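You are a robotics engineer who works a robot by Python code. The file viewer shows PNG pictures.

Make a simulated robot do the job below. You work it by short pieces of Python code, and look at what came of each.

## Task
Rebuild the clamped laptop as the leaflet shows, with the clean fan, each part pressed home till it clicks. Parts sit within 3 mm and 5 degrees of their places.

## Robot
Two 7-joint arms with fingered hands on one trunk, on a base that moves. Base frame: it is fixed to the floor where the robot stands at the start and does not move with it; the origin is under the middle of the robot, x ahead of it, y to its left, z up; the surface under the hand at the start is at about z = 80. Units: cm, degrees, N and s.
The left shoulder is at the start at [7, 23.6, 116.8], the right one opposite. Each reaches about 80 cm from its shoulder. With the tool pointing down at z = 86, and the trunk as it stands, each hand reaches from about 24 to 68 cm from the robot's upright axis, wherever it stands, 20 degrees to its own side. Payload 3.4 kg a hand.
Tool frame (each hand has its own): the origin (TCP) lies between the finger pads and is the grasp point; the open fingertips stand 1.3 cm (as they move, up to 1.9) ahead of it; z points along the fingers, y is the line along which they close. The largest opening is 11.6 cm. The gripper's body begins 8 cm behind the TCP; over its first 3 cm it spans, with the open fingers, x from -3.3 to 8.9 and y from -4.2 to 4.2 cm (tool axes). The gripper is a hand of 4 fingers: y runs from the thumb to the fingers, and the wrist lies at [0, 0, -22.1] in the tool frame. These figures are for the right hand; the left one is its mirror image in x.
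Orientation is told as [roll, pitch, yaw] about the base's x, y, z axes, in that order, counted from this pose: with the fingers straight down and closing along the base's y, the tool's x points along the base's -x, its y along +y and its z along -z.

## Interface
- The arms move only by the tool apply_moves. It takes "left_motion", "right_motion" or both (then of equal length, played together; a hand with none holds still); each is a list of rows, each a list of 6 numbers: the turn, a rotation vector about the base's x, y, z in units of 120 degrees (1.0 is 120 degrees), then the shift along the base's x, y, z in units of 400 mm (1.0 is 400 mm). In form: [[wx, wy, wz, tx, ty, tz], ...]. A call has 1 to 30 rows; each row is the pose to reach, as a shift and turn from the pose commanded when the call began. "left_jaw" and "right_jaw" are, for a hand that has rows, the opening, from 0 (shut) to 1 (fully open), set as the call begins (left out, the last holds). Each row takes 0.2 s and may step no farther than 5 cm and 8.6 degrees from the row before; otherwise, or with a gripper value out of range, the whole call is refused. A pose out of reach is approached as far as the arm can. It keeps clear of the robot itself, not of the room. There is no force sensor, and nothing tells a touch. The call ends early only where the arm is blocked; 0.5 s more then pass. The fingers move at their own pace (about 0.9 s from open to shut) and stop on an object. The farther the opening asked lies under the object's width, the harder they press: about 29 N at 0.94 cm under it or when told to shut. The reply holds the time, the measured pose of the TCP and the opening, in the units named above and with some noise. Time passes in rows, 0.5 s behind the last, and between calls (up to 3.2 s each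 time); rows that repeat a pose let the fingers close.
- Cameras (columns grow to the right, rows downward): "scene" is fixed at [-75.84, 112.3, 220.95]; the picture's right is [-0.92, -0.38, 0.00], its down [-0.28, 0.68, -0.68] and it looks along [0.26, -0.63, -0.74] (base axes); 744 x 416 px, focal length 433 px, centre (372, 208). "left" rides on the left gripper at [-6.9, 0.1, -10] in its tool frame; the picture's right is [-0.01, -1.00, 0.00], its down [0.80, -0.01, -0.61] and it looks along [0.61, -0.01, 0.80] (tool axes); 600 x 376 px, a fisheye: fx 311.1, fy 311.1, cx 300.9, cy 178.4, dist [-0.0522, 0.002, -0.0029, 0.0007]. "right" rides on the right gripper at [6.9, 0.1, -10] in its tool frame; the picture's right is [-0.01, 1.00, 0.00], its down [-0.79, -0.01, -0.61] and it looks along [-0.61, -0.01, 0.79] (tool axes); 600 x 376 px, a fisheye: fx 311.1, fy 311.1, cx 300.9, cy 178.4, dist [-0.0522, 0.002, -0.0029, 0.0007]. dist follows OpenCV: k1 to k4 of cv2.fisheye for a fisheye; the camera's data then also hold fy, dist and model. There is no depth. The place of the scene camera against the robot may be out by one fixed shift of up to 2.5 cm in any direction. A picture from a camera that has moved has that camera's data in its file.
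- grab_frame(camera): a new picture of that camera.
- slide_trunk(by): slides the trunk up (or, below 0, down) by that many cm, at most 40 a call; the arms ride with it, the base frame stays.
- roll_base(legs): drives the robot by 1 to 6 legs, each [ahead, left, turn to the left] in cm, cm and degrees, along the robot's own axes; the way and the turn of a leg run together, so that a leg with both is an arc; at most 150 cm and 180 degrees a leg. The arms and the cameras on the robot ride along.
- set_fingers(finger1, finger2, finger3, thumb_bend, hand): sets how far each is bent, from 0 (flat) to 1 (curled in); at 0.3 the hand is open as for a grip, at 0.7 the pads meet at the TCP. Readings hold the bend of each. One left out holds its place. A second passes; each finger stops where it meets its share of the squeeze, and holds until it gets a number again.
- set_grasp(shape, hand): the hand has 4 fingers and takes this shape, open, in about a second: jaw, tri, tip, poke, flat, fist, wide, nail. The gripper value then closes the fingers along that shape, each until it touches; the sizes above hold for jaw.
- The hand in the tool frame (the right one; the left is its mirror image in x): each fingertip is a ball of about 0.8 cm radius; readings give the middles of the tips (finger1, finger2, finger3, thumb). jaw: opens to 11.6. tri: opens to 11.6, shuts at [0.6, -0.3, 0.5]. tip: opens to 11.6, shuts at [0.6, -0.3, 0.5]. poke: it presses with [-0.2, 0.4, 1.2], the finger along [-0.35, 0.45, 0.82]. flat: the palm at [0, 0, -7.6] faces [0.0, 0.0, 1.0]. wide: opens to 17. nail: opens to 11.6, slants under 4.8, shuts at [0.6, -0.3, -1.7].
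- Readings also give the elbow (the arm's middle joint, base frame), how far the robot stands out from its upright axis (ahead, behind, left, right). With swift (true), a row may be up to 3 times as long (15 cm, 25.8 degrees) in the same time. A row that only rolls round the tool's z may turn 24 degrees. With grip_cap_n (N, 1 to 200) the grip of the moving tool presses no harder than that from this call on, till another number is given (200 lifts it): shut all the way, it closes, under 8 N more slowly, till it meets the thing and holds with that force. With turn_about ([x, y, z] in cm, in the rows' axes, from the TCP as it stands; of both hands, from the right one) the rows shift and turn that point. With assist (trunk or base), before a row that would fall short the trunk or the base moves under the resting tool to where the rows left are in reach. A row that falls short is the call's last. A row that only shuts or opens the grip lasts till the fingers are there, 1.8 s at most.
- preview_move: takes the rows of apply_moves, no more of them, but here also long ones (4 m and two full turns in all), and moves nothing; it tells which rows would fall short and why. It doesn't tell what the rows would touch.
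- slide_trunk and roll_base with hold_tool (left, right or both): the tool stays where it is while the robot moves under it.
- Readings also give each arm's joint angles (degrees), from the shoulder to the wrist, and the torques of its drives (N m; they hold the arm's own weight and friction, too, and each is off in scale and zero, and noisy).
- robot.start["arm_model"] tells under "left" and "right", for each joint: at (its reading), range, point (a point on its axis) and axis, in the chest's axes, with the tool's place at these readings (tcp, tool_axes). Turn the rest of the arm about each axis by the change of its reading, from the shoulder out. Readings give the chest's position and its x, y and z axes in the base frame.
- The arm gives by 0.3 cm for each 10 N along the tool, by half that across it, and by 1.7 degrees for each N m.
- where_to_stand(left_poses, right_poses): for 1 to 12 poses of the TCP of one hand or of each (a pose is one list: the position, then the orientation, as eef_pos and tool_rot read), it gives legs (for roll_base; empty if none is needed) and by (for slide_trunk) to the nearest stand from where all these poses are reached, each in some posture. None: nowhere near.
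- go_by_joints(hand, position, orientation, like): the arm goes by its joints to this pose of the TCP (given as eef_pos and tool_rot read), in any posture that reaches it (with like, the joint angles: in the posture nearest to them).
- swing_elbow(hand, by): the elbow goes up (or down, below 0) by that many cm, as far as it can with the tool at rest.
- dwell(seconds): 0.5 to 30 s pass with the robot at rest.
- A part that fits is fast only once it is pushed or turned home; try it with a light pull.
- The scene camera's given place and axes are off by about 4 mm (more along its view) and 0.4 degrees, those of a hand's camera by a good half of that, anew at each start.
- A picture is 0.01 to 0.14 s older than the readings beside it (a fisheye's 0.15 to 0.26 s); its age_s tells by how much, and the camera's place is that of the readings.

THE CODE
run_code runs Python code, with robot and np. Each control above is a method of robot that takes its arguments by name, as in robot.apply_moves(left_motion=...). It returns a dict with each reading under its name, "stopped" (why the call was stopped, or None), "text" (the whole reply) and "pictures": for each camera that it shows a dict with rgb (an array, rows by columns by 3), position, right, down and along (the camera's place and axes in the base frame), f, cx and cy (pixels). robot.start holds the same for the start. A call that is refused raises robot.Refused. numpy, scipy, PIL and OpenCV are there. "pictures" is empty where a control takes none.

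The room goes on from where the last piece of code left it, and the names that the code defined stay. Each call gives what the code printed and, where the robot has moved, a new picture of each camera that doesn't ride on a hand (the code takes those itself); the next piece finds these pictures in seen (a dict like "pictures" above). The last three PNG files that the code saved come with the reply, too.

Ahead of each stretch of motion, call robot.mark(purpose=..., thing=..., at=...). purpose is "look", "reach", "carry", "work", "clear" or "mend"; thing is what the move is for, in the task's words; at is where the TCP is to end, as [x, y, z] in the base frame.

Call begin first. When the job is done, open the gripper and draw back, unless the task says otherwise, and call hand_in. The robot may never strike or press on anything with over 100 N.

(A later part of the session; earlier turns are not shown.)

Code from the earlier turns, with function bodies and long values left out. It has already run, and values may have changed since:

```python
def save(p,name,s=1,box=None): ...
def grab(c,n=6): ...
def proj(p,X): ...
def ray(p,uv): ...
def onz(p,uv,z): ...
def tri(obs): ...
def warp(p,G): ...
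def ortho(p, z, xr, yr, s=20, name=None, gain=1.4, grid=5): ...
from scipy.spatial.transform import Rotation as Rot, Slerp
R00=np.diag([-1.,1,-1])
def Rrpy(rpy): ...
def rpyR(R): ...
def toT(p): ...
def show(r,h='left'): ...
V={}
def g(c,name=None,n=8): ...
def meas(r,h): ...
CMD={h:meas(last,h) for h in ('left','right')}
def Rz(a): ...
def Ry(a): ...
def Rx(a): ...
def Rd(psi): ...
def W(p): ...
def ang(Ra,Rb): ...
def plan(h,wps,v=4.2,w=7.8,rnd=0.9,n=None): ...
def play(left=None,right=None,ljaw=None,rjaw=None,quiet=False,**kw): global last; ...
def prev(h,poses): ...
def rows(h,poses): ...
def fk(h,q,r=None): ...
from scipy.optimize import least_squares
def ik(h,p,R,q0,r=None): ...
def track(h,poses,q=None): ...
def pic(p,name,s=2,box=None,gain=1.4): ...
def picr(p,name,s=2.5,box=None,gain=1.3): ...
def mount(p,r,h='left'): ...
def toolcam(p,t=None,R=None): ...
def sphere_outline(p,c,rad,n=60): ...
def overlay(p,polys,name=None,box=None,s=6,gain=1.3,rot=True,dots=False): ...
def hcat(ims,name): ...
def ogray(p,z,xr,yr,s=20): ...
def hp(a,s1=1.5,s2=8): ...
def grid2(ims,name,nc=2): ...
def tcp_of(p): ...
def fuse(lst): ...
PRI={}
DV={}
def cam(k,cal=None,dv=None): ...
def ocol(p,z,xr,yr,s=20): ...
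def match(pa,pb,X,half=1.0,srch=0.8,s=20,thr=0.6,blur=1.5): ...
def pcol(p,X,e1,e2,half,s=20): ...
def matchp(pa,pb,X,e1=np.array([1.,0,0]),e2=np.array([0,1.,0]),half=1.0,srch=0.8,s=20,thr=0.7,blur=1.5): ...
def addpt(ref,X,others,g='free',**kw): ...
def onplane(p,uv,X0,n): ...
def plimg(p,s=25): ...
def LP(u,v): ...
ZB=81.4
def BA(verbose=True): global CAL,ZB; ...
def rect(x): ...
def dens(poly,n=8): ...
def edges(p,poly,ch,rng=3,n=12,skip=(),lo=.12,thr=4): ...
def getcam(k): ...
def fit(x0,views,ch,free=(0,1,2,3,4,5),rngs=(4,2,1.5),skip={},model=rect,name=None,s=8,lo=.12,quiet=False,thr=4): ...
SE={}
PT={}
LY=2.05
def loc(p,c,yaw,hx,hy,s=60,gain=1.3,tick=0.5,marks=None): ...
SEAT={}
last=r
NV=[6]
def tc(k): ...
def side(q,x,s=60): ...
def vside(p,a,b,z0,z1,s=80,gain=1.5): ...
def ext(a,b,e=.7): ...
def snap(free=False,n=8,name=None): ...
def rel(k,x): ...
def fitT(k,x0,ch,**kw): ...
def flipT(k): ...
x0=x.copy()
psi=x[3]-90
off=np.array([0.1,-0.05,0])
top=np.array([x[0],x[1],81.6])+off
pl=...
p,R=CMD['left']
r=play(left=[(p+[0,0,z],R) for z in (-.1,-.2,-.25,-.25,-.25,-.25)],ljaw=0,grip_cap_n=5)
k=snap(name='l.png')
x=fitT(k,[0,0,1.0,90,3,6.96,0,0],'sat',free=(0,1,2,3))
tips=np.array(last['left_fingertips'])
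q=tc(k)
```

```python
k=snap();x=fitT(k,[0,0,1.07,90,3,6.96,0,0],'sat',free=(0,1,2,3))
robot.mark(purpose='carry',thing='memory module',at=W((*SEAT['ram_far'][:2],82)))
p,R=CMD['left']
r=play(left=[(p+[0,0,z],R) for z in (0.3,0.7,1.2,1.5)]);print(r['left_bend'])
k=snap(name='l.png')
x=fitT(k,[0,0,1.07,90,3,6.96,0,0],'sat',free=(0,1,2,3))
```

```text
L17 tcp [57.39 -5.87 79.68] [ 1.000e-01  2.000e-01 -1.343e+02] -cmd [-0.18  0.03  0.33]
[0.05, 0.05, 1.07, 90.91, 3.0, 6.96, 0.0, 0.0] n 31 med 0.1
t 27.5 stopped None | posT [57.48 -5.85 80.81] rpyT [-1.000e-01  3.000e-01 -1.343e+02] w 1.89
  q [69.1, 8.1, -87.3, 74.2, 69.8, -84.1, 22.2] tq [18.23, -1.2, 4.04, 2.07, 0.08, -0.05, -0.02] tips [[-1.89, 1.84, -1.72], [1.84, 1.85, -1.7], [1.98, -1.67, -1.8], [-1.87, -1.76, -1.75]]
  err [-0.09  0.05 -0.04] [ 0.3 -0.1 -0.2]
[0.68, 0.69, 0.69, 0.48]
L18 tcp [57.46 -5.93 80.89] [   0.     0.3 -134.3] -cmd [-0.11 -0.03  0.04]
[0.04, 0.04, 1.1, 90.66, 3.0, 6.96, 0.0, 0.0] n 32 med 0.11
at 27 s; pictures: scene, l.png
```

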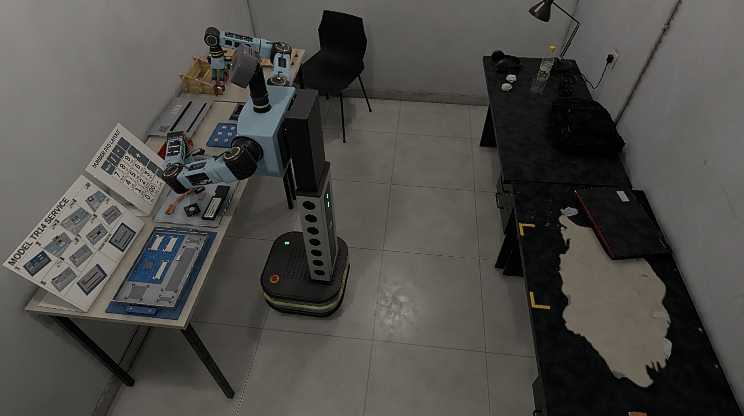

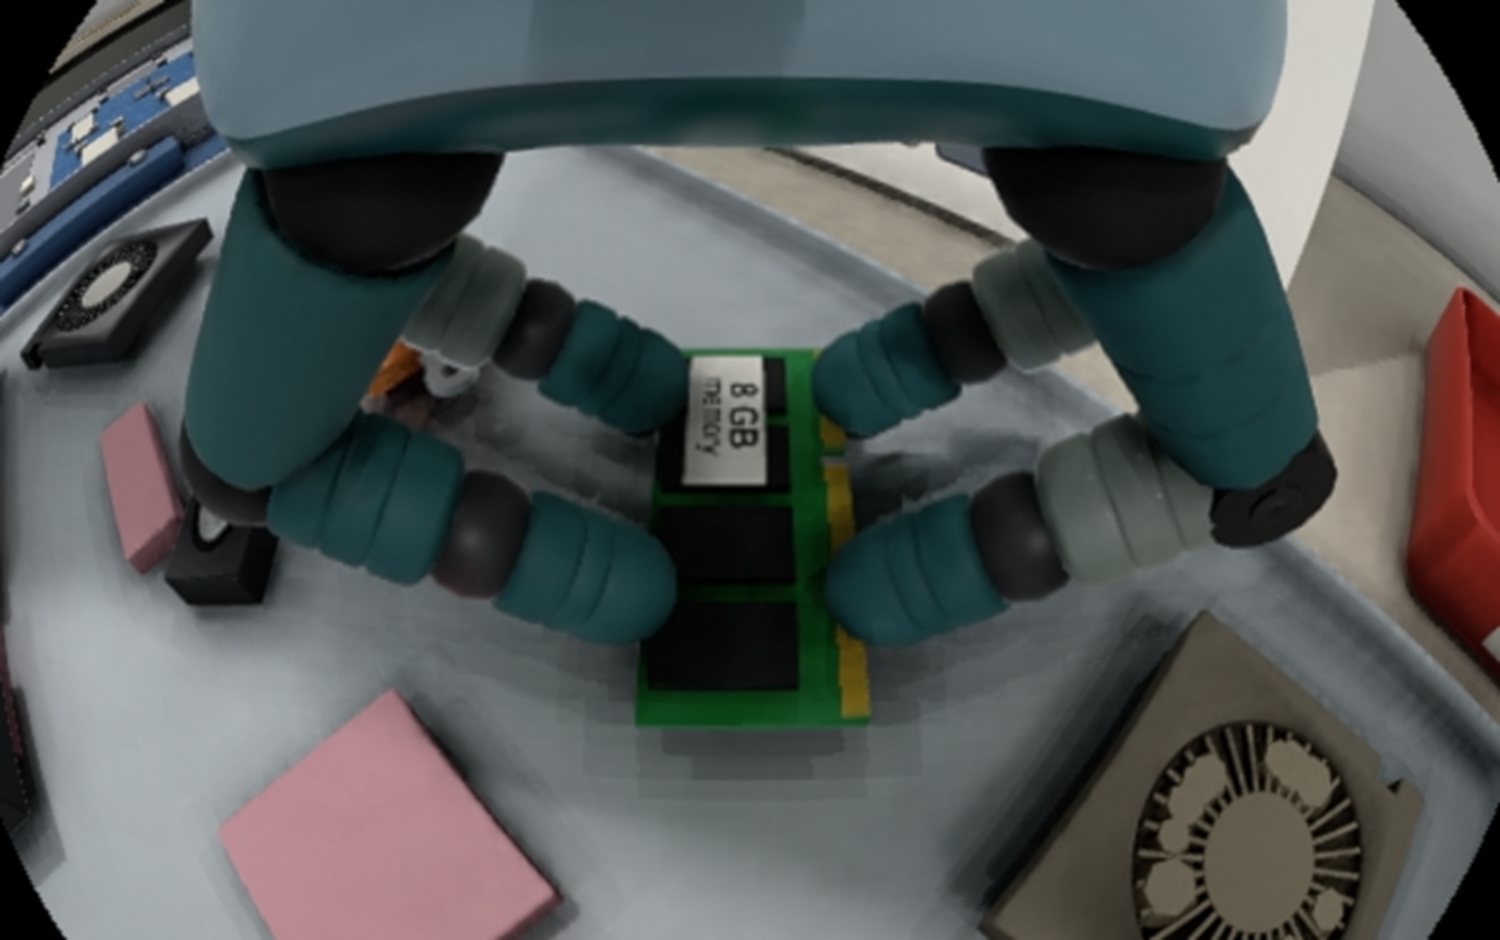

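```python
IH=x.copy()
def tcp_for(target,yaw,ih):
    """TCP pose that puts the held part (pose ih in hand frame H) level at target (x,y,z of its fitted face) with this yaw"""
    Rp=Rz(ih[3])@Rx(ih[6])@Ry(ih[7]);RH=Rz(yaw)@Rp.T
    return np.array(target)-RH@ih[:3],RH@R00
p1,R1=tcp_for((*SEAT['ram_far'][:2],83.9),LY,IH);print(p1,rpyR(R1))
p,R=CMD['left']
pl=plan('left',[((p[0]-.5,p[1]+1,86.5),R,3),((p1[0],p1[1]-2,86.5),R1,4),(p1,R1,1.5)])
print(len(pl),track('left',pl))
r=play(left=pl+pl[-1:])
k=snap(name='l.png')
x=fitT(k,IH,'sat',free=(0,1,2,3))
```

```text
[54.60457428 33.62889509 82.80350463] [  0.           0.         -88.61257872]
16 (array([ 63. ,  71.5, -78.8,  98.4,  79.5, -76.9,  28.4]), np.float64(0.0))
t 31.7 stopped None | posT [54.47 33.69 82.85] rpyT [ -0.1  -0.1 -88.6] w 1.82
  q [60.3, 72.2, -75.8, 99.6, 78.8, -77.4, 28.6] tq [12.6, 3.67, 4.17, 1.51, -0.02, -0.05, -0.04] tips [[-1.89, 1.84, -1.72], [1.84, 1.85, -1.7], [1.92, -1.69, -1.61], [-1.87, -1.76, -1.75]]
  err [-0.14  0.06  0.05] [-0.1  0.1  0. ]
L19 tcp [54.4  33.69 82.85] [ -0.   -0.1 -88.7] -cmd [-0.2   0.06  0.05]
[0.01, 0.06, 0.99, 90.45, 3.0, 6.96, 0.0, 0.0] n 33 med 0.12
at 32 s; pictures: scene, l.png
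```

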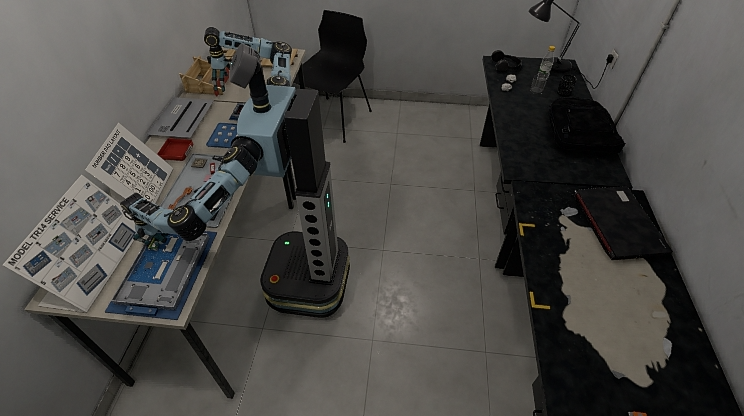

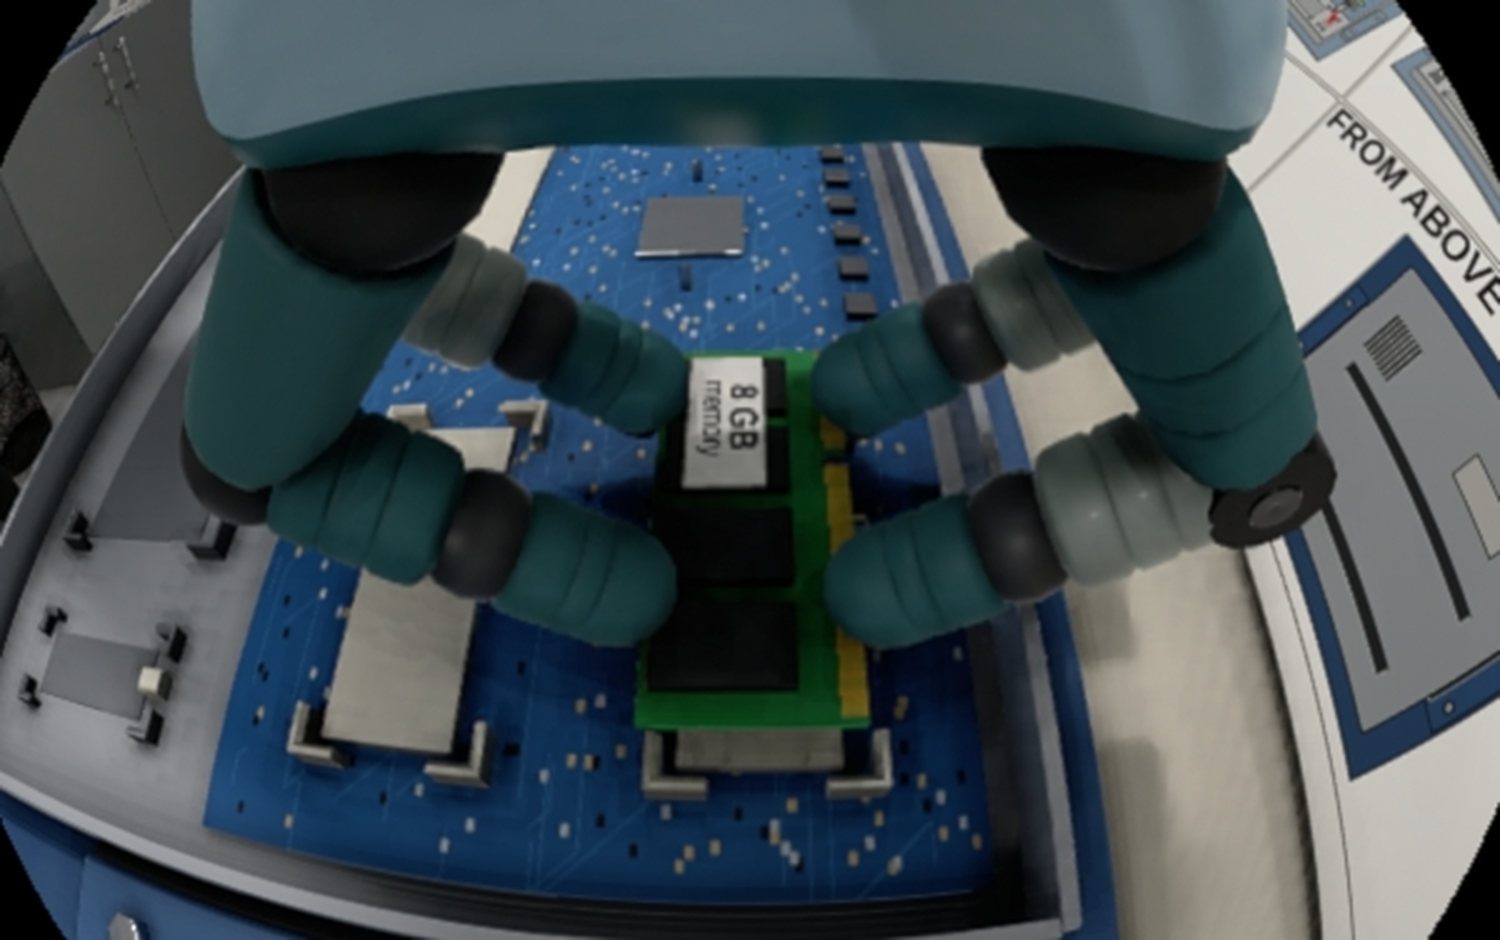

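```python
def onboard(f,l):
    def far(c,hx,hy):
        d=Rz(-LY)[:2,:2]@(np.array([f,l])-c[:2]);return abs(d[0])>hx or abs(d[1])>hy
    return (not far(SE['board'],5.95,11.1)) and far(SEAT['ram_far'],2.4,4.3) and far(SEAT['ram_near'],2.4,4.3) and far(SE['ssd'],2.1,4.8) and far(SE['cpu'],2.0,3.5) and not(f>55.5 and 39.5<l<49.5)
BP=[np.array([f,l,ZB]) for f in np.arange(45,58,.7) for l in np.arange(28.7,51.5,.7) if onboard(f,l)]
print(len(BP))
def locate(k,srch=.45,thr=.72,half=.55,refs=None,verbose=True,extra=()):
    for it in range(2):
        p=cam(k);M=[]
        for X in BP:
            u=proj(p,X)
            if not(8<u[0]<592 and 8<u[1]<312):continue
            best=None
            for ref in (refs or (['L4'] if X[1]<46.5 else ['L2'])):
                m=matchp(cam(ref),p,X,half=half,srch=srch if it==0 else .2,thr=thr,blur=1.6)
                if m and (best is None or m[1]>best[1]):best=m
            if best:M.append((X,best[0]))
        M+=list(extra)
        X=np.array([m[0] for m in M]);U=np.array([m[1] for m in M])
        f=lambda dv:np.r_[dv[:3]/.1,dv[3:]/.15,((proj(cam(k,None,dv),X)-U)/.4).ravel()]
        s=least_squares(f,DV.get(k,np.zeros(6)),loss='cauchy',f_scale=1.5);DV[k]=s.x
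    e=np.linalg.norm(proj(cam(k),X)-U,axis=1)
    if verbose:print(k,'located',len(M),'inl',(e<1).sum(),'med',round(np.median(e),2),'dv',np.round(s.x,2),'tcp-cmd',np.round(PRI[k][0]+s.x[:3]-CMD['left'][0],2))
    return X[e<1]
k=snap();Xi=locate(k)
x=fit([54.5,33.65,83.85,LY,3,6.96,0,0],[k],'sat',free=(0,1,2,3),rngs=(3,2,1.5))
x2=fit(x,[k],'sat',free=(0,1,2,3,6,7),rngs=(2,1.5))
overlay(cam(k),[dens(rect(x2)),dens(rect([*SEAT['ram_far'][:2],82.65,LY,3.14,7.1,0,0])),dens(rect([*SEAT['ram_far'][:2],82.65,LY,3.54,7.5,0,0])),dens(rect(SE['ram_far']))]+[X[None] for X in Xi],'l.png',box=(200,20,400,250),s=5.5,gain=2)
loc(k,(*SEAT['ram_far'][:2],82.65),LY,2.5,4.5,150,gain=2).save('r.png')
print(SEAT)
```

```text
203
L20 tcp [54.4  33.69 82.85] [ -0.   -0.1 -88.7] -cmd [-0.2   0.06  0.05]
L20 located 53 inl 49 med 0.26 dv [-0.02  0.22 -0.06 -0.11  0.2   0.05] tcp-cmd [-0.23  0.28 -0.01]
[54.44, 33.91, 83.76, 2.08, 3.0, 6.96, 0.0, 0.0] n 32 med 0.09
[54.43, 33.88, 83.82, 1.92, 3.0, 6.96, -0.46, -0.27] n 32 med 0.09
{'ram_far': array([54.64092323, 33.59130384, 82.39      ]), 'ram_near': array([48.74269463, 33.38506584, 82.39      ])}
at 32 s; pictures: l.png, r.png
```

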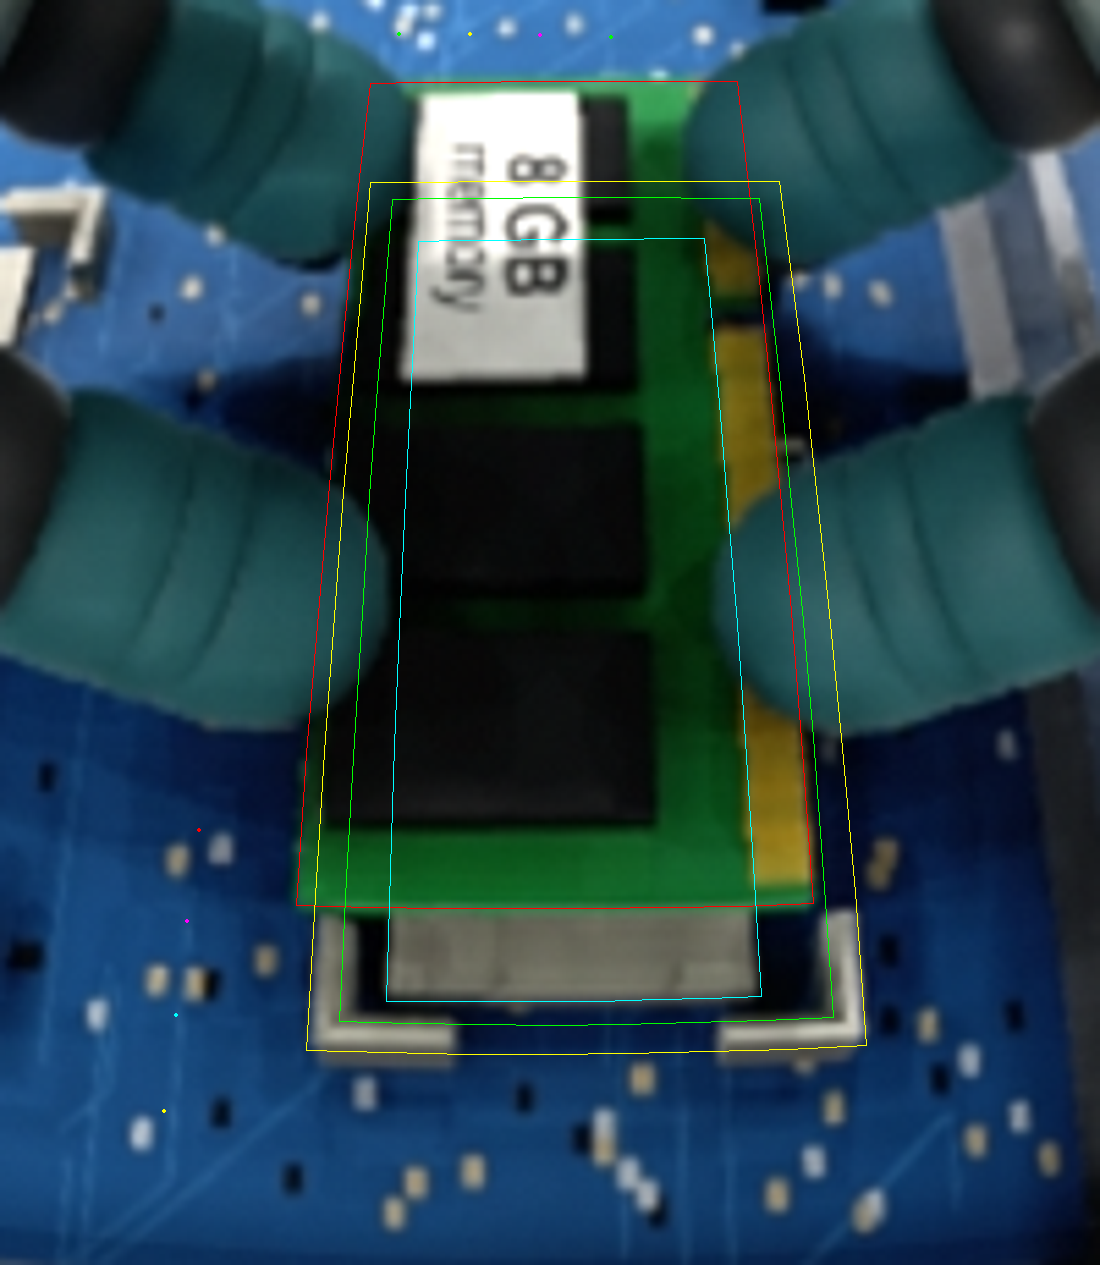

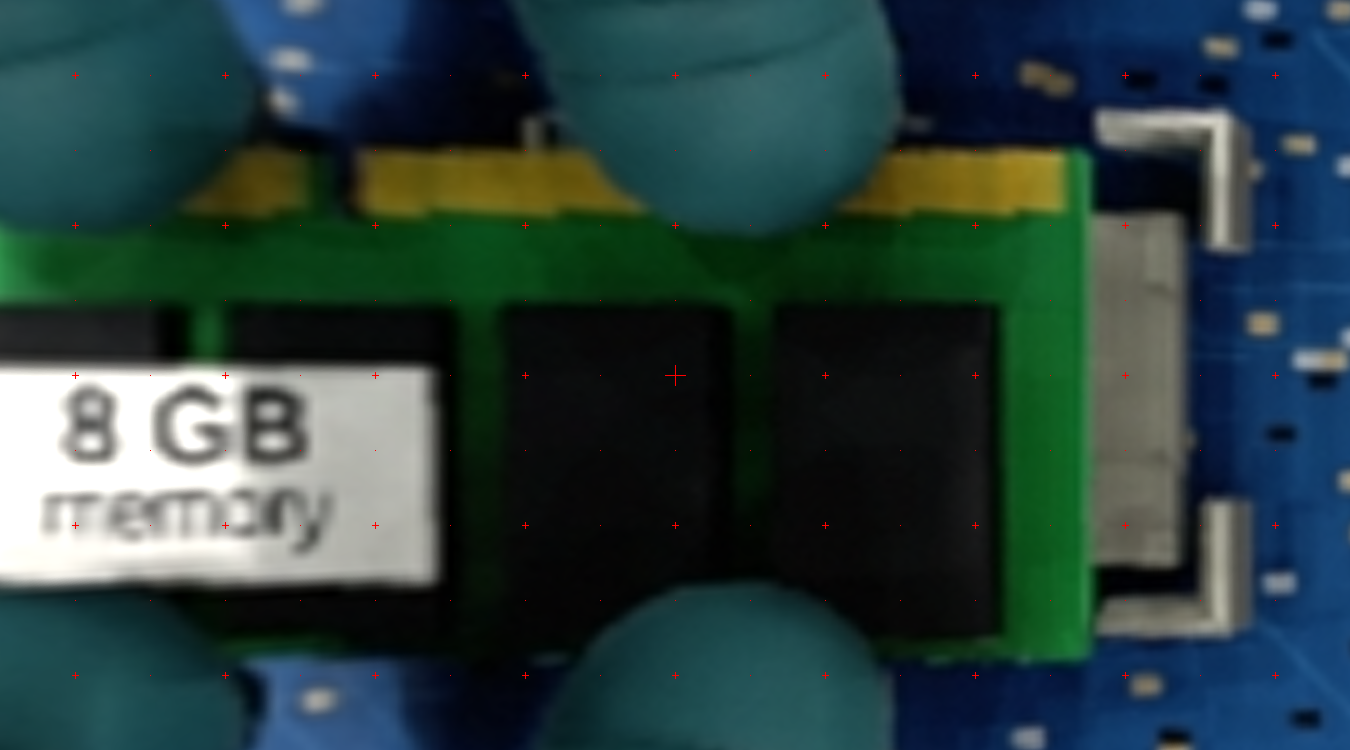

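```python
SEAT['ram_far'][0]+=0.015
def nudge(d,dyaw=0,n=3,hold=2,about=None,**kw):
    p,R=CMD['left'];d=np.array(d,float);ts=[(1-np.cos(np.pi*(i+1)/n))/2 for i in range(n)]+[1]*hold
    c=p if about is None else np.array(about)
    return play(left=[(c+Rz(dyaw*t)@(p-c)+d*t,Rz(dyaw*t)@R) for t in ts],**kw)
d=np.r_[SEAT['ram_far'][:2]-(x[:2]+x2[:2])/2,-0.72];print(d)
r=nudge(d,0,3,1)
k=snap();DV[k]=DV['L20'].copy();Xi=locate(k)
x=fit([54.65,33.6,83.05,LY,3,6.96,0,0],[k],'sat',free=(0,1,2,3),rngs=(3,2,1.5))
x2=fit(x,[k],'sat',free=(0,1,2,3,6,7),rngs=(2,1.5))
overlay(cam(k),[dens(rect(x2)),dens(rect([*SEAT['ram_far'][:2],82.65,LY,3.5,7.45,0,0]))],'l.png',box=(200,20,400,250),s=5,gain=2)
```

```text
[ 0.22057808 -0.30721862 -0.72      ]
t 32.7 stopped None | posT [54.81 33.42 82.11] rpyT [ -0.1  -0.1 -88.6] w 1.82
  q [59.8, 70.9, -76.1, 98.5, 78.2, -76.8, 28.8] tq [11.76, 4.26, 4.0, 1.48, 0.04, 0.0, 0.01] tips [[-1.89, 1.84, -1.72], [1.84, 1.85, -1.7], [1.92, -1.69, -1.61], [-1.87, -1.76, -1.75]]
  err [-0.01  0.1   0.03] [-0.1  0.1  0. ]
L21 tcp [54.75 33.41 82.11] [ -0.1  -0.1 -88.6] -cmd [-0.08  0.09  0.02]
L21 located 50 inl 46 med 0.22 dv [-0.02  0.11 -0.   -0.08  0.15  0.08] tcp-cmd [-0.09  0.2   0.02]
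[54.56, 33.5, 83.09, 1.81, 3.0, 6.96, 0.0, 0.0] n 26 med 0.1
[54.54, 33.32, 83.42, 1.75, 3.0, 6.96, -2.73, 0.11] n 26 med 0.11
at 33 s; pictures: scene, l.png
```

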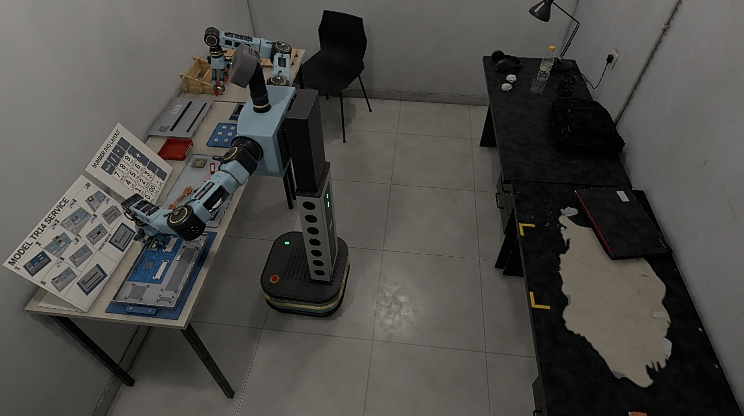

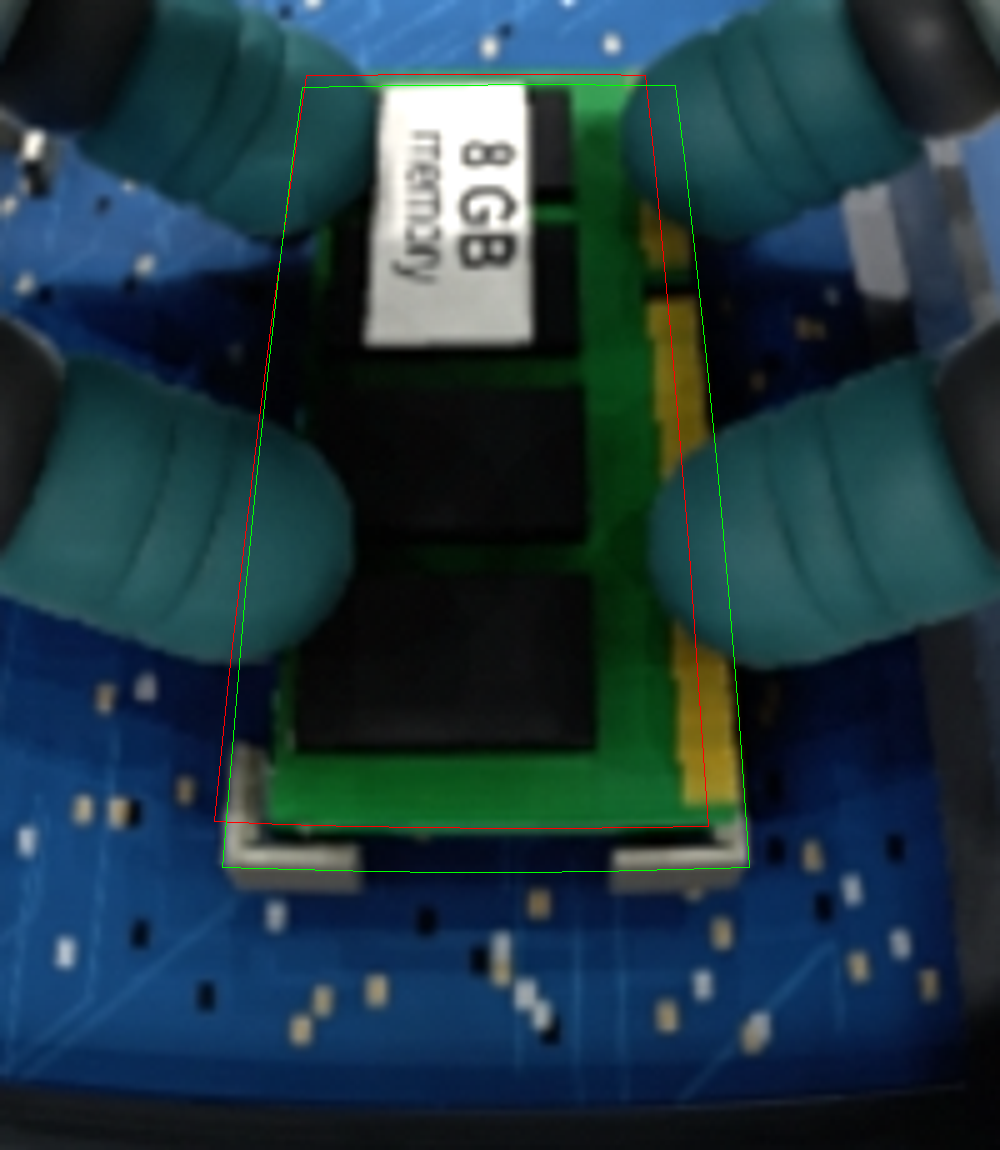

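```python
def handpose(k):
    t,R=PRI[k];dv=DV.get(k,np.zeros(6));return t+dv[:3],Rot.from_rotvec(np.radians(dv[3:])).as_matrix()@R@R00
def H2W(k,ih):
    t,RH=handpose(k);R=RH@Rz(ih[3])@Rx(ih[6])@Ry(ih[7]);e=Rot.from_matrix(R).as_euler('ZXY',degrees=True)
    return np.r_[t+RH@ih[:3],e[0],ih[4],ih[5],e[1],e[2]]
k=snap();DV[k]=DV['L21'].copy();Xi=locate(k)
for kk in ('L18','L20',k):
    ih=fitT(kk,[0.02,0.05,1.03,90.5,3,6.96,0,0],'green',free=(0,1,2,3),rngs=(2.5,1.5))
    print('   world',np.round(H2W(kk,ih),2))
x=H2W(k,ih)
overlay(cam(k),[dens(rect(x)),dens(rect([*SEAT['ram_far'][:2],82.65,LY,3.5,7.45,0,0]))],'l.png',box=(200,20,400,250),s=5,gain=2)
print(SEAT)
```

```text
L22 tcp [54.75 33.41 82.11] [ -0.1  -0.1 -88.6] -cmd [-0.08  0.09  0.02]
L22 located 50 inl 46 med 0.22 dv [-0.02  0.11 -0.   -0.07  0.15  0.08] tcp-cmd [-0.09  0.2   0.02]
[0.06, 0.04, 1.12, 90.73, 3.0, 6.96, 0.0, 0.0] n 31 med 0.1
   world [ 5.744e+01 -6.000e+00  8.201e+01 -4.358e+01  3.000e+00  6.960e+00
  2.600e-01 -2.000e-02]
[0.06, 0.04, 1.08, 90.65, 3.0, 6.96, 0.0, 0.0] n 32 med 0.1
   world [54.43 33.85 83.88  2.04  3.    6.96 -0.19  0.23]
[0.08, 0.05, 1.1, 90.68, 3.0, 6.96, 0.0, 0.0] n 31 med 0.11
   world [54.78 33.45 83.2   2.11  3.    6.96 -0.19  0.27]
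{'ram_far': array([54.65592323, 33.59130384, 82.39      ]), 'ram_near': array([48.74269463, 33.38506584, 82.39      ])}
at 33 s; pictures: l.png
```

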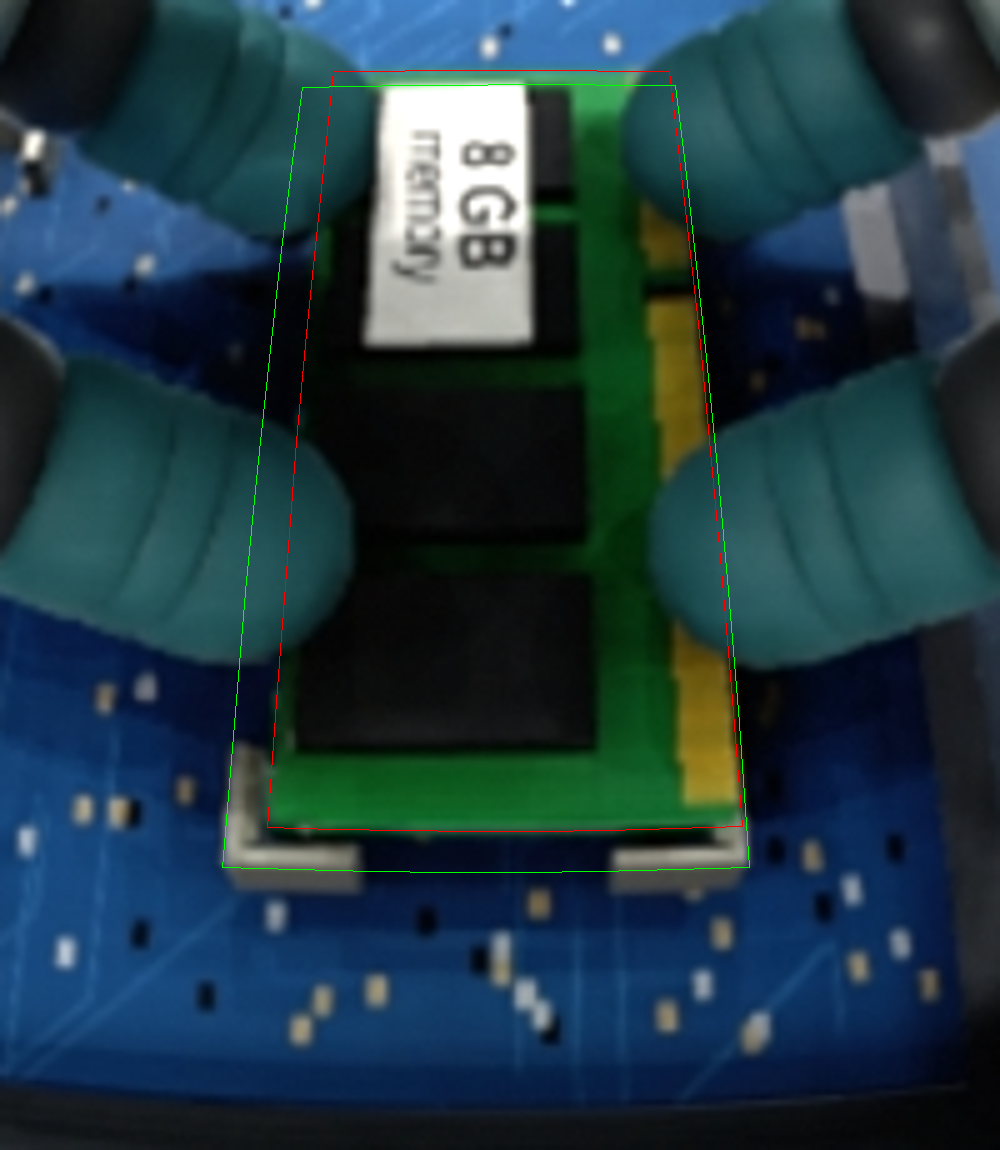

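```python
def check(ih0,ch,seat,guide=None,name='l.png',free=(0,1,2,3),box=(200,20,400,250),s=5,rngs=(2.5,1.5),**kw):
    prevk='L%d'%(NV[0]-1);k=snap()
    if prevk in DV and np.linalg.norm(PRI[k][0]-PRI[prevk][0])<3: DV[k]=DV[prevk].copy()
    locate(k);ih=fitT(k,ih0,ch,free=free,rngs=rngs,**kw);x=H2W(k,ih)
    print('  part',np.round(x,2).tolist(),'off seat',np.round(x[:3]-seat,2),'dyaw',round(x[3]-LY,2))
    polys=[dens(rect(x))]+([dens(rect(guide))] if guide is not None else [])
    overlay(cam(k),polys,name,box=box,s=s,gain=2)
    return k,ih,x
GF=[*SEAT['ram_far'][:2],82.65,LY,3.5,7.45,0,0]
r=nudge([-0.11,0.12,-0.3],0,2,2)
k,ih,x=check(ih,'green',SEAT['ram_far'],GF)
```

```text
t 33.6 stopped None | posT [54.63 33.44 81.8 ] rpyT [ -0.1  -0.1 -88.6] w 1.82
  q [59.4, 71.0, -76.2, 98.5, 78.0, -76.3, 28.9] tq [12.29, 3.2, 3.93, 1.36, 0.11, 0.03, -0.06] tips [[-1.89, 1.84, -1.72], [1.84, 1.85, -1.7], [1.92, -1.69, -1.61], [-1.87, -1.76, -1.75]]
  err [-0.08 -0.01  0.02] [-0.1  0.1  0. ]
L23 tcp [54.53 33.43 81.81] [ -0.   -0.1 -88.6] -cmd [-0.18 -0.01  0.02]
L23 located 49 inl 45 med 0.27 dv [ 0.01  0.08  0.02 -0.03  0.18  0.02] tcp-cmd [-0.18  0.07  0.04]
[0.08, 0.04, 1.1, 90.81, 3.0, 6.96, 0.0, 0.0] n 28 med 0.08
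  part [54.59, 33.43, 82.92, 2.21, 3.0, 6.96, -0.16, 0.22] off seat [-0.07 -0.16  0.53] dyaw 0.16
at 34 s; pictures: scene, l.png
```

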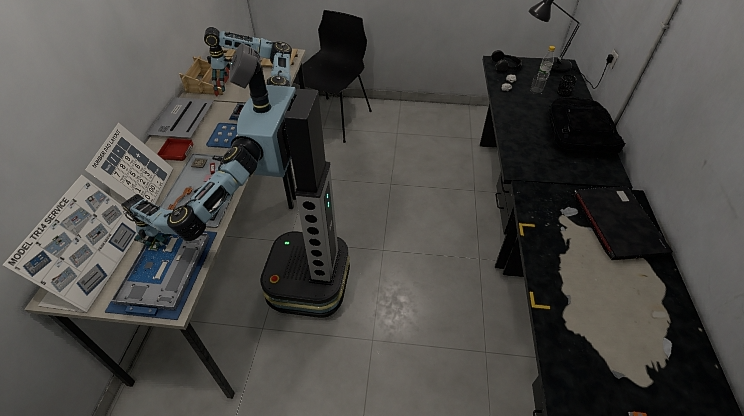

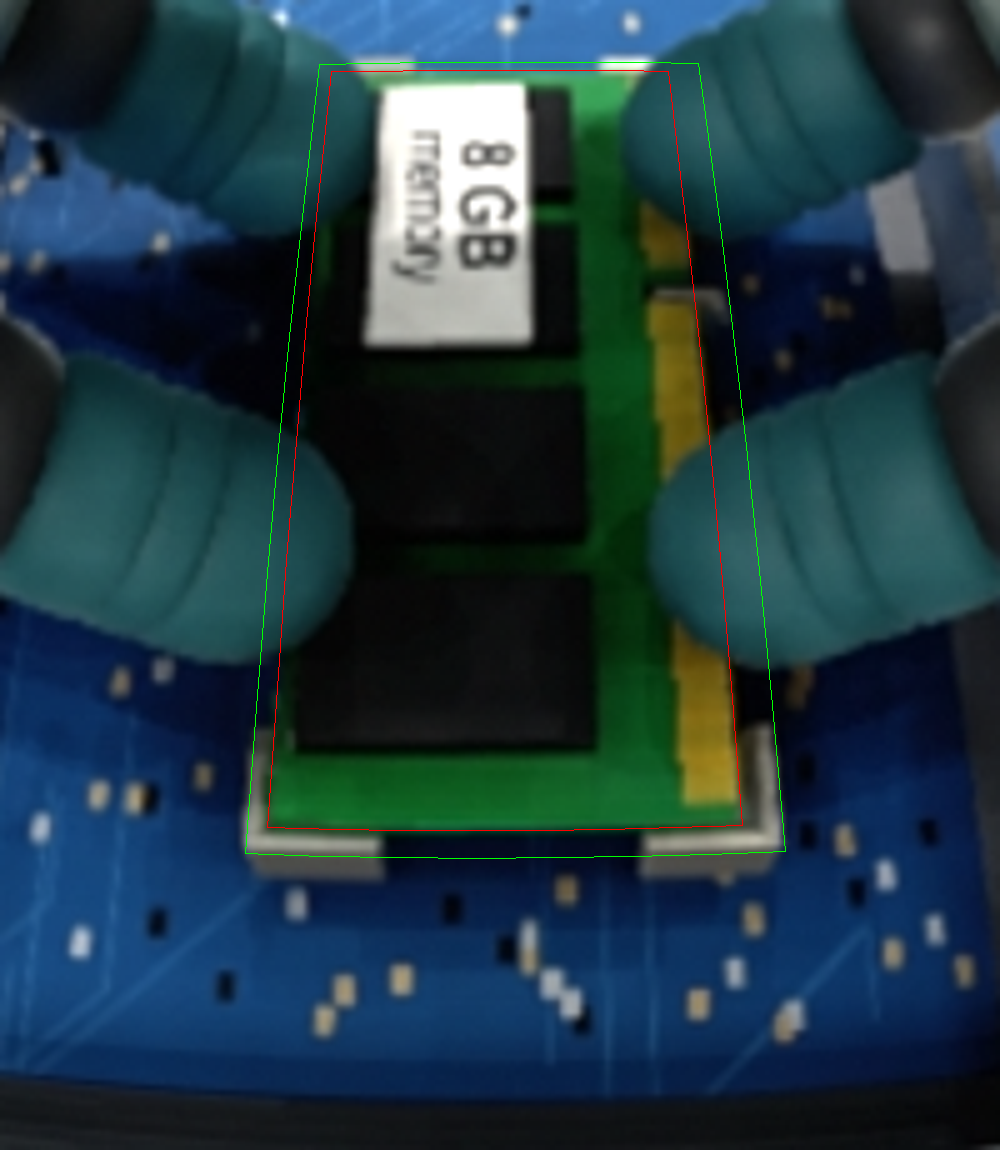

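```python
p,R=CMD['left']
r=play(left=[(p+d,R) for d in np.array([[.03,.15,0],[.04,.17,-.1],[.04,.17,-.3],[.04,.17,-.45],[.04,.17,-.45]])])
k,ih,x=check(ih,'green',SEAT['ram_far'],GF)
```

```text
t 34.8 stopped None | posT [54.72 33.75 81.6 ] rpyT [ -0.1   0.2 -88.6] w 1.85
  q [59.1, 70.8, -76.2, 97.9, 77.8, -76.1, 28.5] tq [9.99, 3.94, 2.97, 0.13, -0.14, -0.32, 0.04] tips [[-1.89, 1.84, -1.72], [1.88, 1.75, -1.83], [1.85, -1.73, -1.88], [-1.88, -1.68, -1.78]]
  err [-0.03  0.14  0.27] [0.2 0.1 0. ]
L24 tcp [54.64 33.62 81.64] [ -0.1   0.1 -88.6] -cmd [-0.11  0.01  0.3 ]
L24 located 46 inl 43 med 0.2 dv [-0.05  0.07  0.02 -0.14  0.16  0.01] tcp-cmd [-0.16  0.08  0.32]
[0.1, 0.03, 1.16, 90.92, 3.0, 6.96, 0.0, 0.0] n 30 med 0.18
  part [54.64, 33.58, 82.81, 2.35, 3.0, 6.96, 0.01, 0.24] off seat [-0.02 -0.01  0.42] dyaw 0.3
at 35 s; pictures: scene, l.png
```

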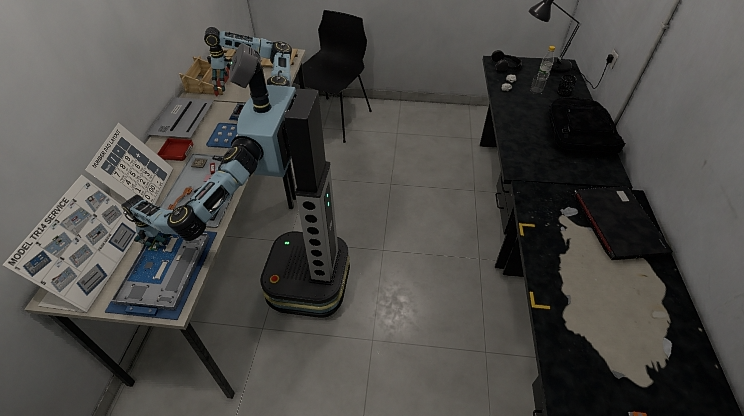

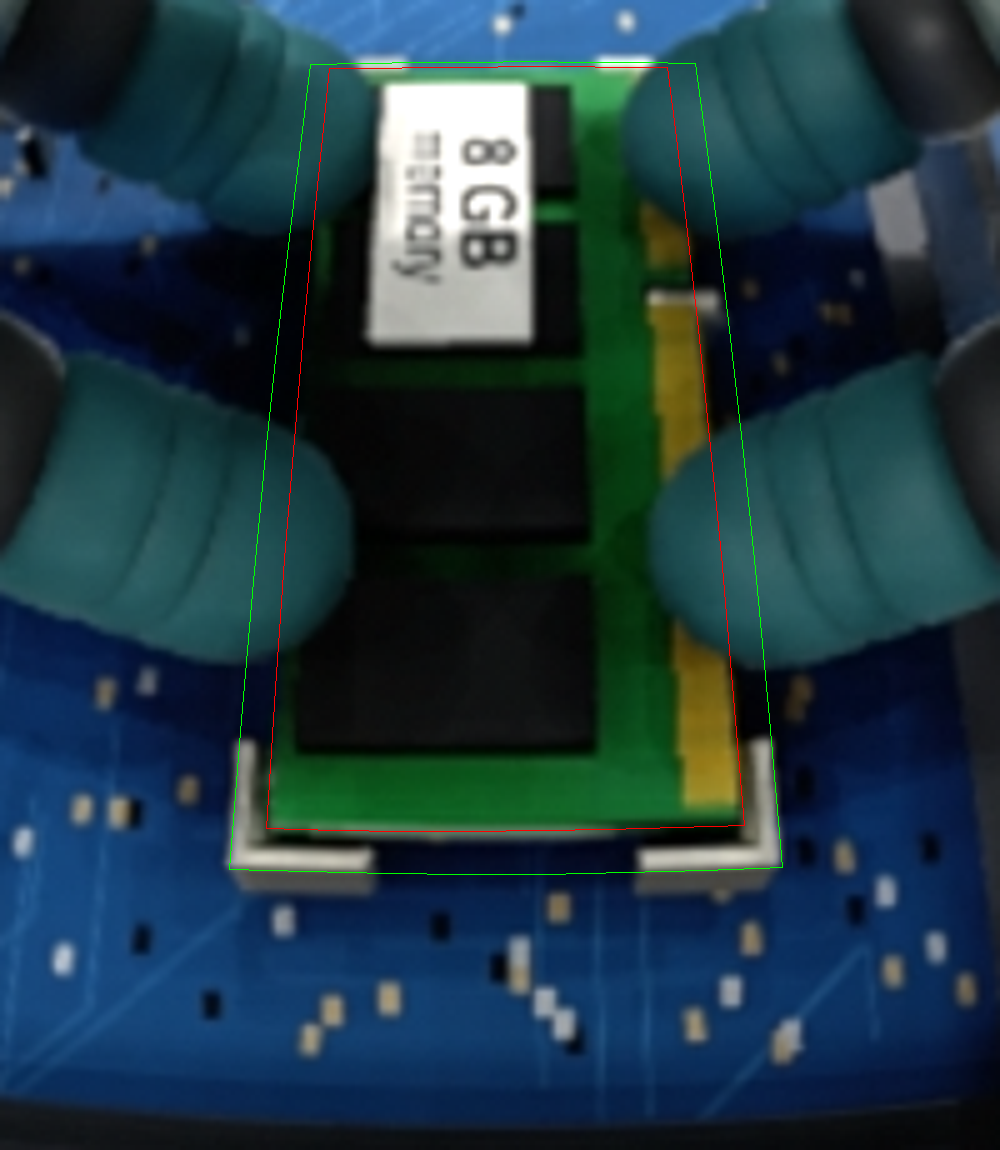

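```python
robot.mark(purpose='work',thing='memory module',at=W((*SEAT['ram_far'][:2],81.3)))
p,R=CMD['left']
r=play(left=[(p+[0,0,z],R) for z in (-.2,-.4,-.6,-.6)])
k,ih,x=check(ih,'green',SEAT['ram_far'],GF)
```

```text
t 35.7 stopped None | posT [54.75 33.52 81.34] rpyT [ -0.1  -0.1 -88.5] w 1.88
  q [58.9, 70.3, -76.2, 97.0, 78.0, -75.8, 28.1] tq [5.59, 2.68, 1.45, -0.14, -0.28, 0.5, -0.06] tips [[-1.93, 1.71, -1.77], [1.97, 1.66, -1.7], [1.85, -1.73, -1.88], [-1.88, -1.68, -1.78]]
  err [-0.01 -0.09  0.61] [-0.1  0.1  0.1]
L25 tcp [54.67 33.45 81.43] [ -0.1  -0.2 -88.6] -cmd [-0.09 -0.16  0.69]
L25 located 52 inl 48 med 0.29 dv [-0.03  0.19  0.01  0.09  0.22  0.02] tcp-cmd [-0.12  0.03  0.7 ]
[0.08, -0.01, 1.19, 90.96, 3.0, 6.96, 0.0, 0.0] n 30 med 0.14
  part [54.64, 33.56, 82.62, 2.43, 3.0, 6.96, -0.05, 0.28] off seat [-0.02 -0.03  0.23] dyaw 0.38
at 36 s; pictures: scene, l.png
```

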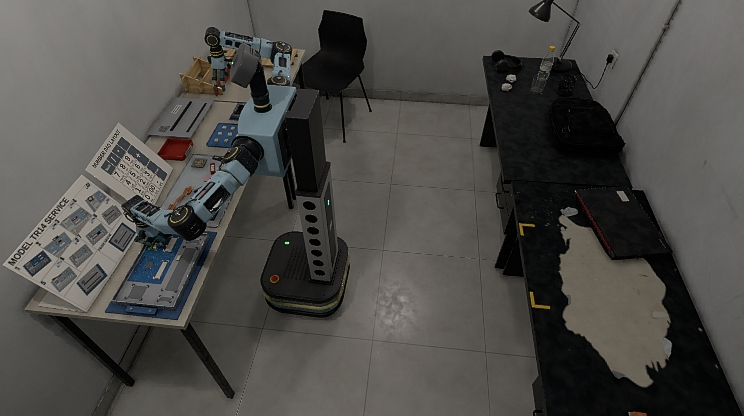

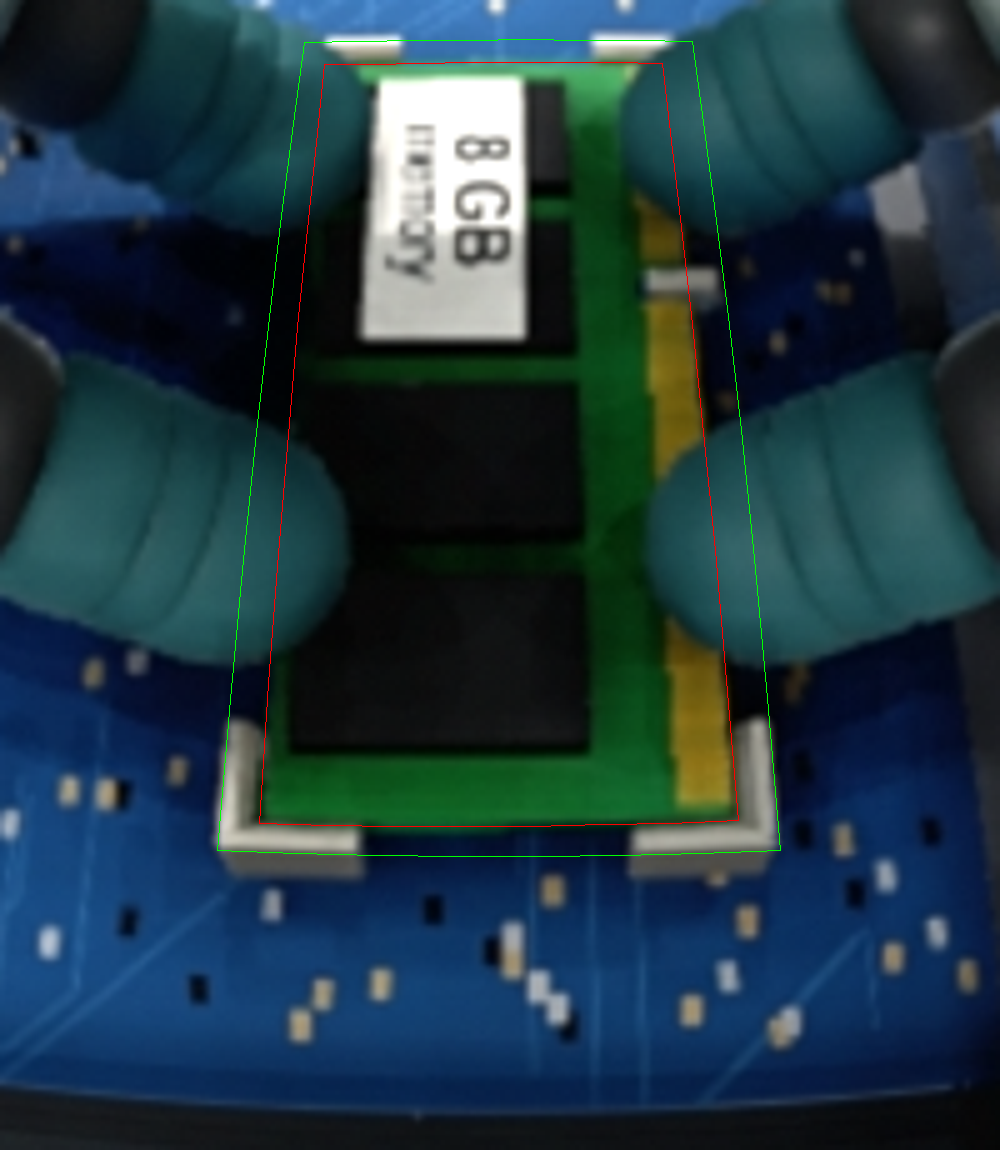

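```python
p,R=CMD['left'];print(p)
r=play(left=[(p+[0,0,z],R) for z in (.4,.75,.95,.95)])
k,ih,x=check(ih,'green',SEAT['ram_far'],GF)
```

```text
[54.75515236 33.61167646 80.73350463]
t 37.1 stopped None | posT [54.85 33.67 81.92] rpyT [ -0.1  -0.1 -88.6] w 1.09
  q [59.2, 70.8, -75.8, 97.8, 78.1, -76.5, 28.3] tq [12.12, 4.14, 4.47, 1.84, 0.05, -0.03, 0.01] tips [[-1.93, 1.17, -1.96], [1.88, 1.2, -2.02], [1.86, -1.23, -2.03], [-1.87, -1.13, -1.91]]
  err [0.1  0.06 0.24] [-0.1  0.1  0. ]
L26 tcp [54.79 33.62 81.89] [ -0.   -0.2 -88.6] -cmd [0.03 0.01 0.21]
L26 located 45 inl 39 med 0.26 dv [ 0.01  0.12 -0.06  0.01  0.19  0.05] tcp-cmd [0.04 0.12 0.15]
[0.07, -0.08, 1.22, 90.96, 3.0, 6.96, 0.0, 0.0] n 2 med 0.0
  part [54.72, 33.67, 83.05, 2.4, 3.0, 6.96, -0.17, 0.24] off seat [0.06 0.07 0.66] dyaw 0.35
at 37 s; pictures: scene, l.png
```

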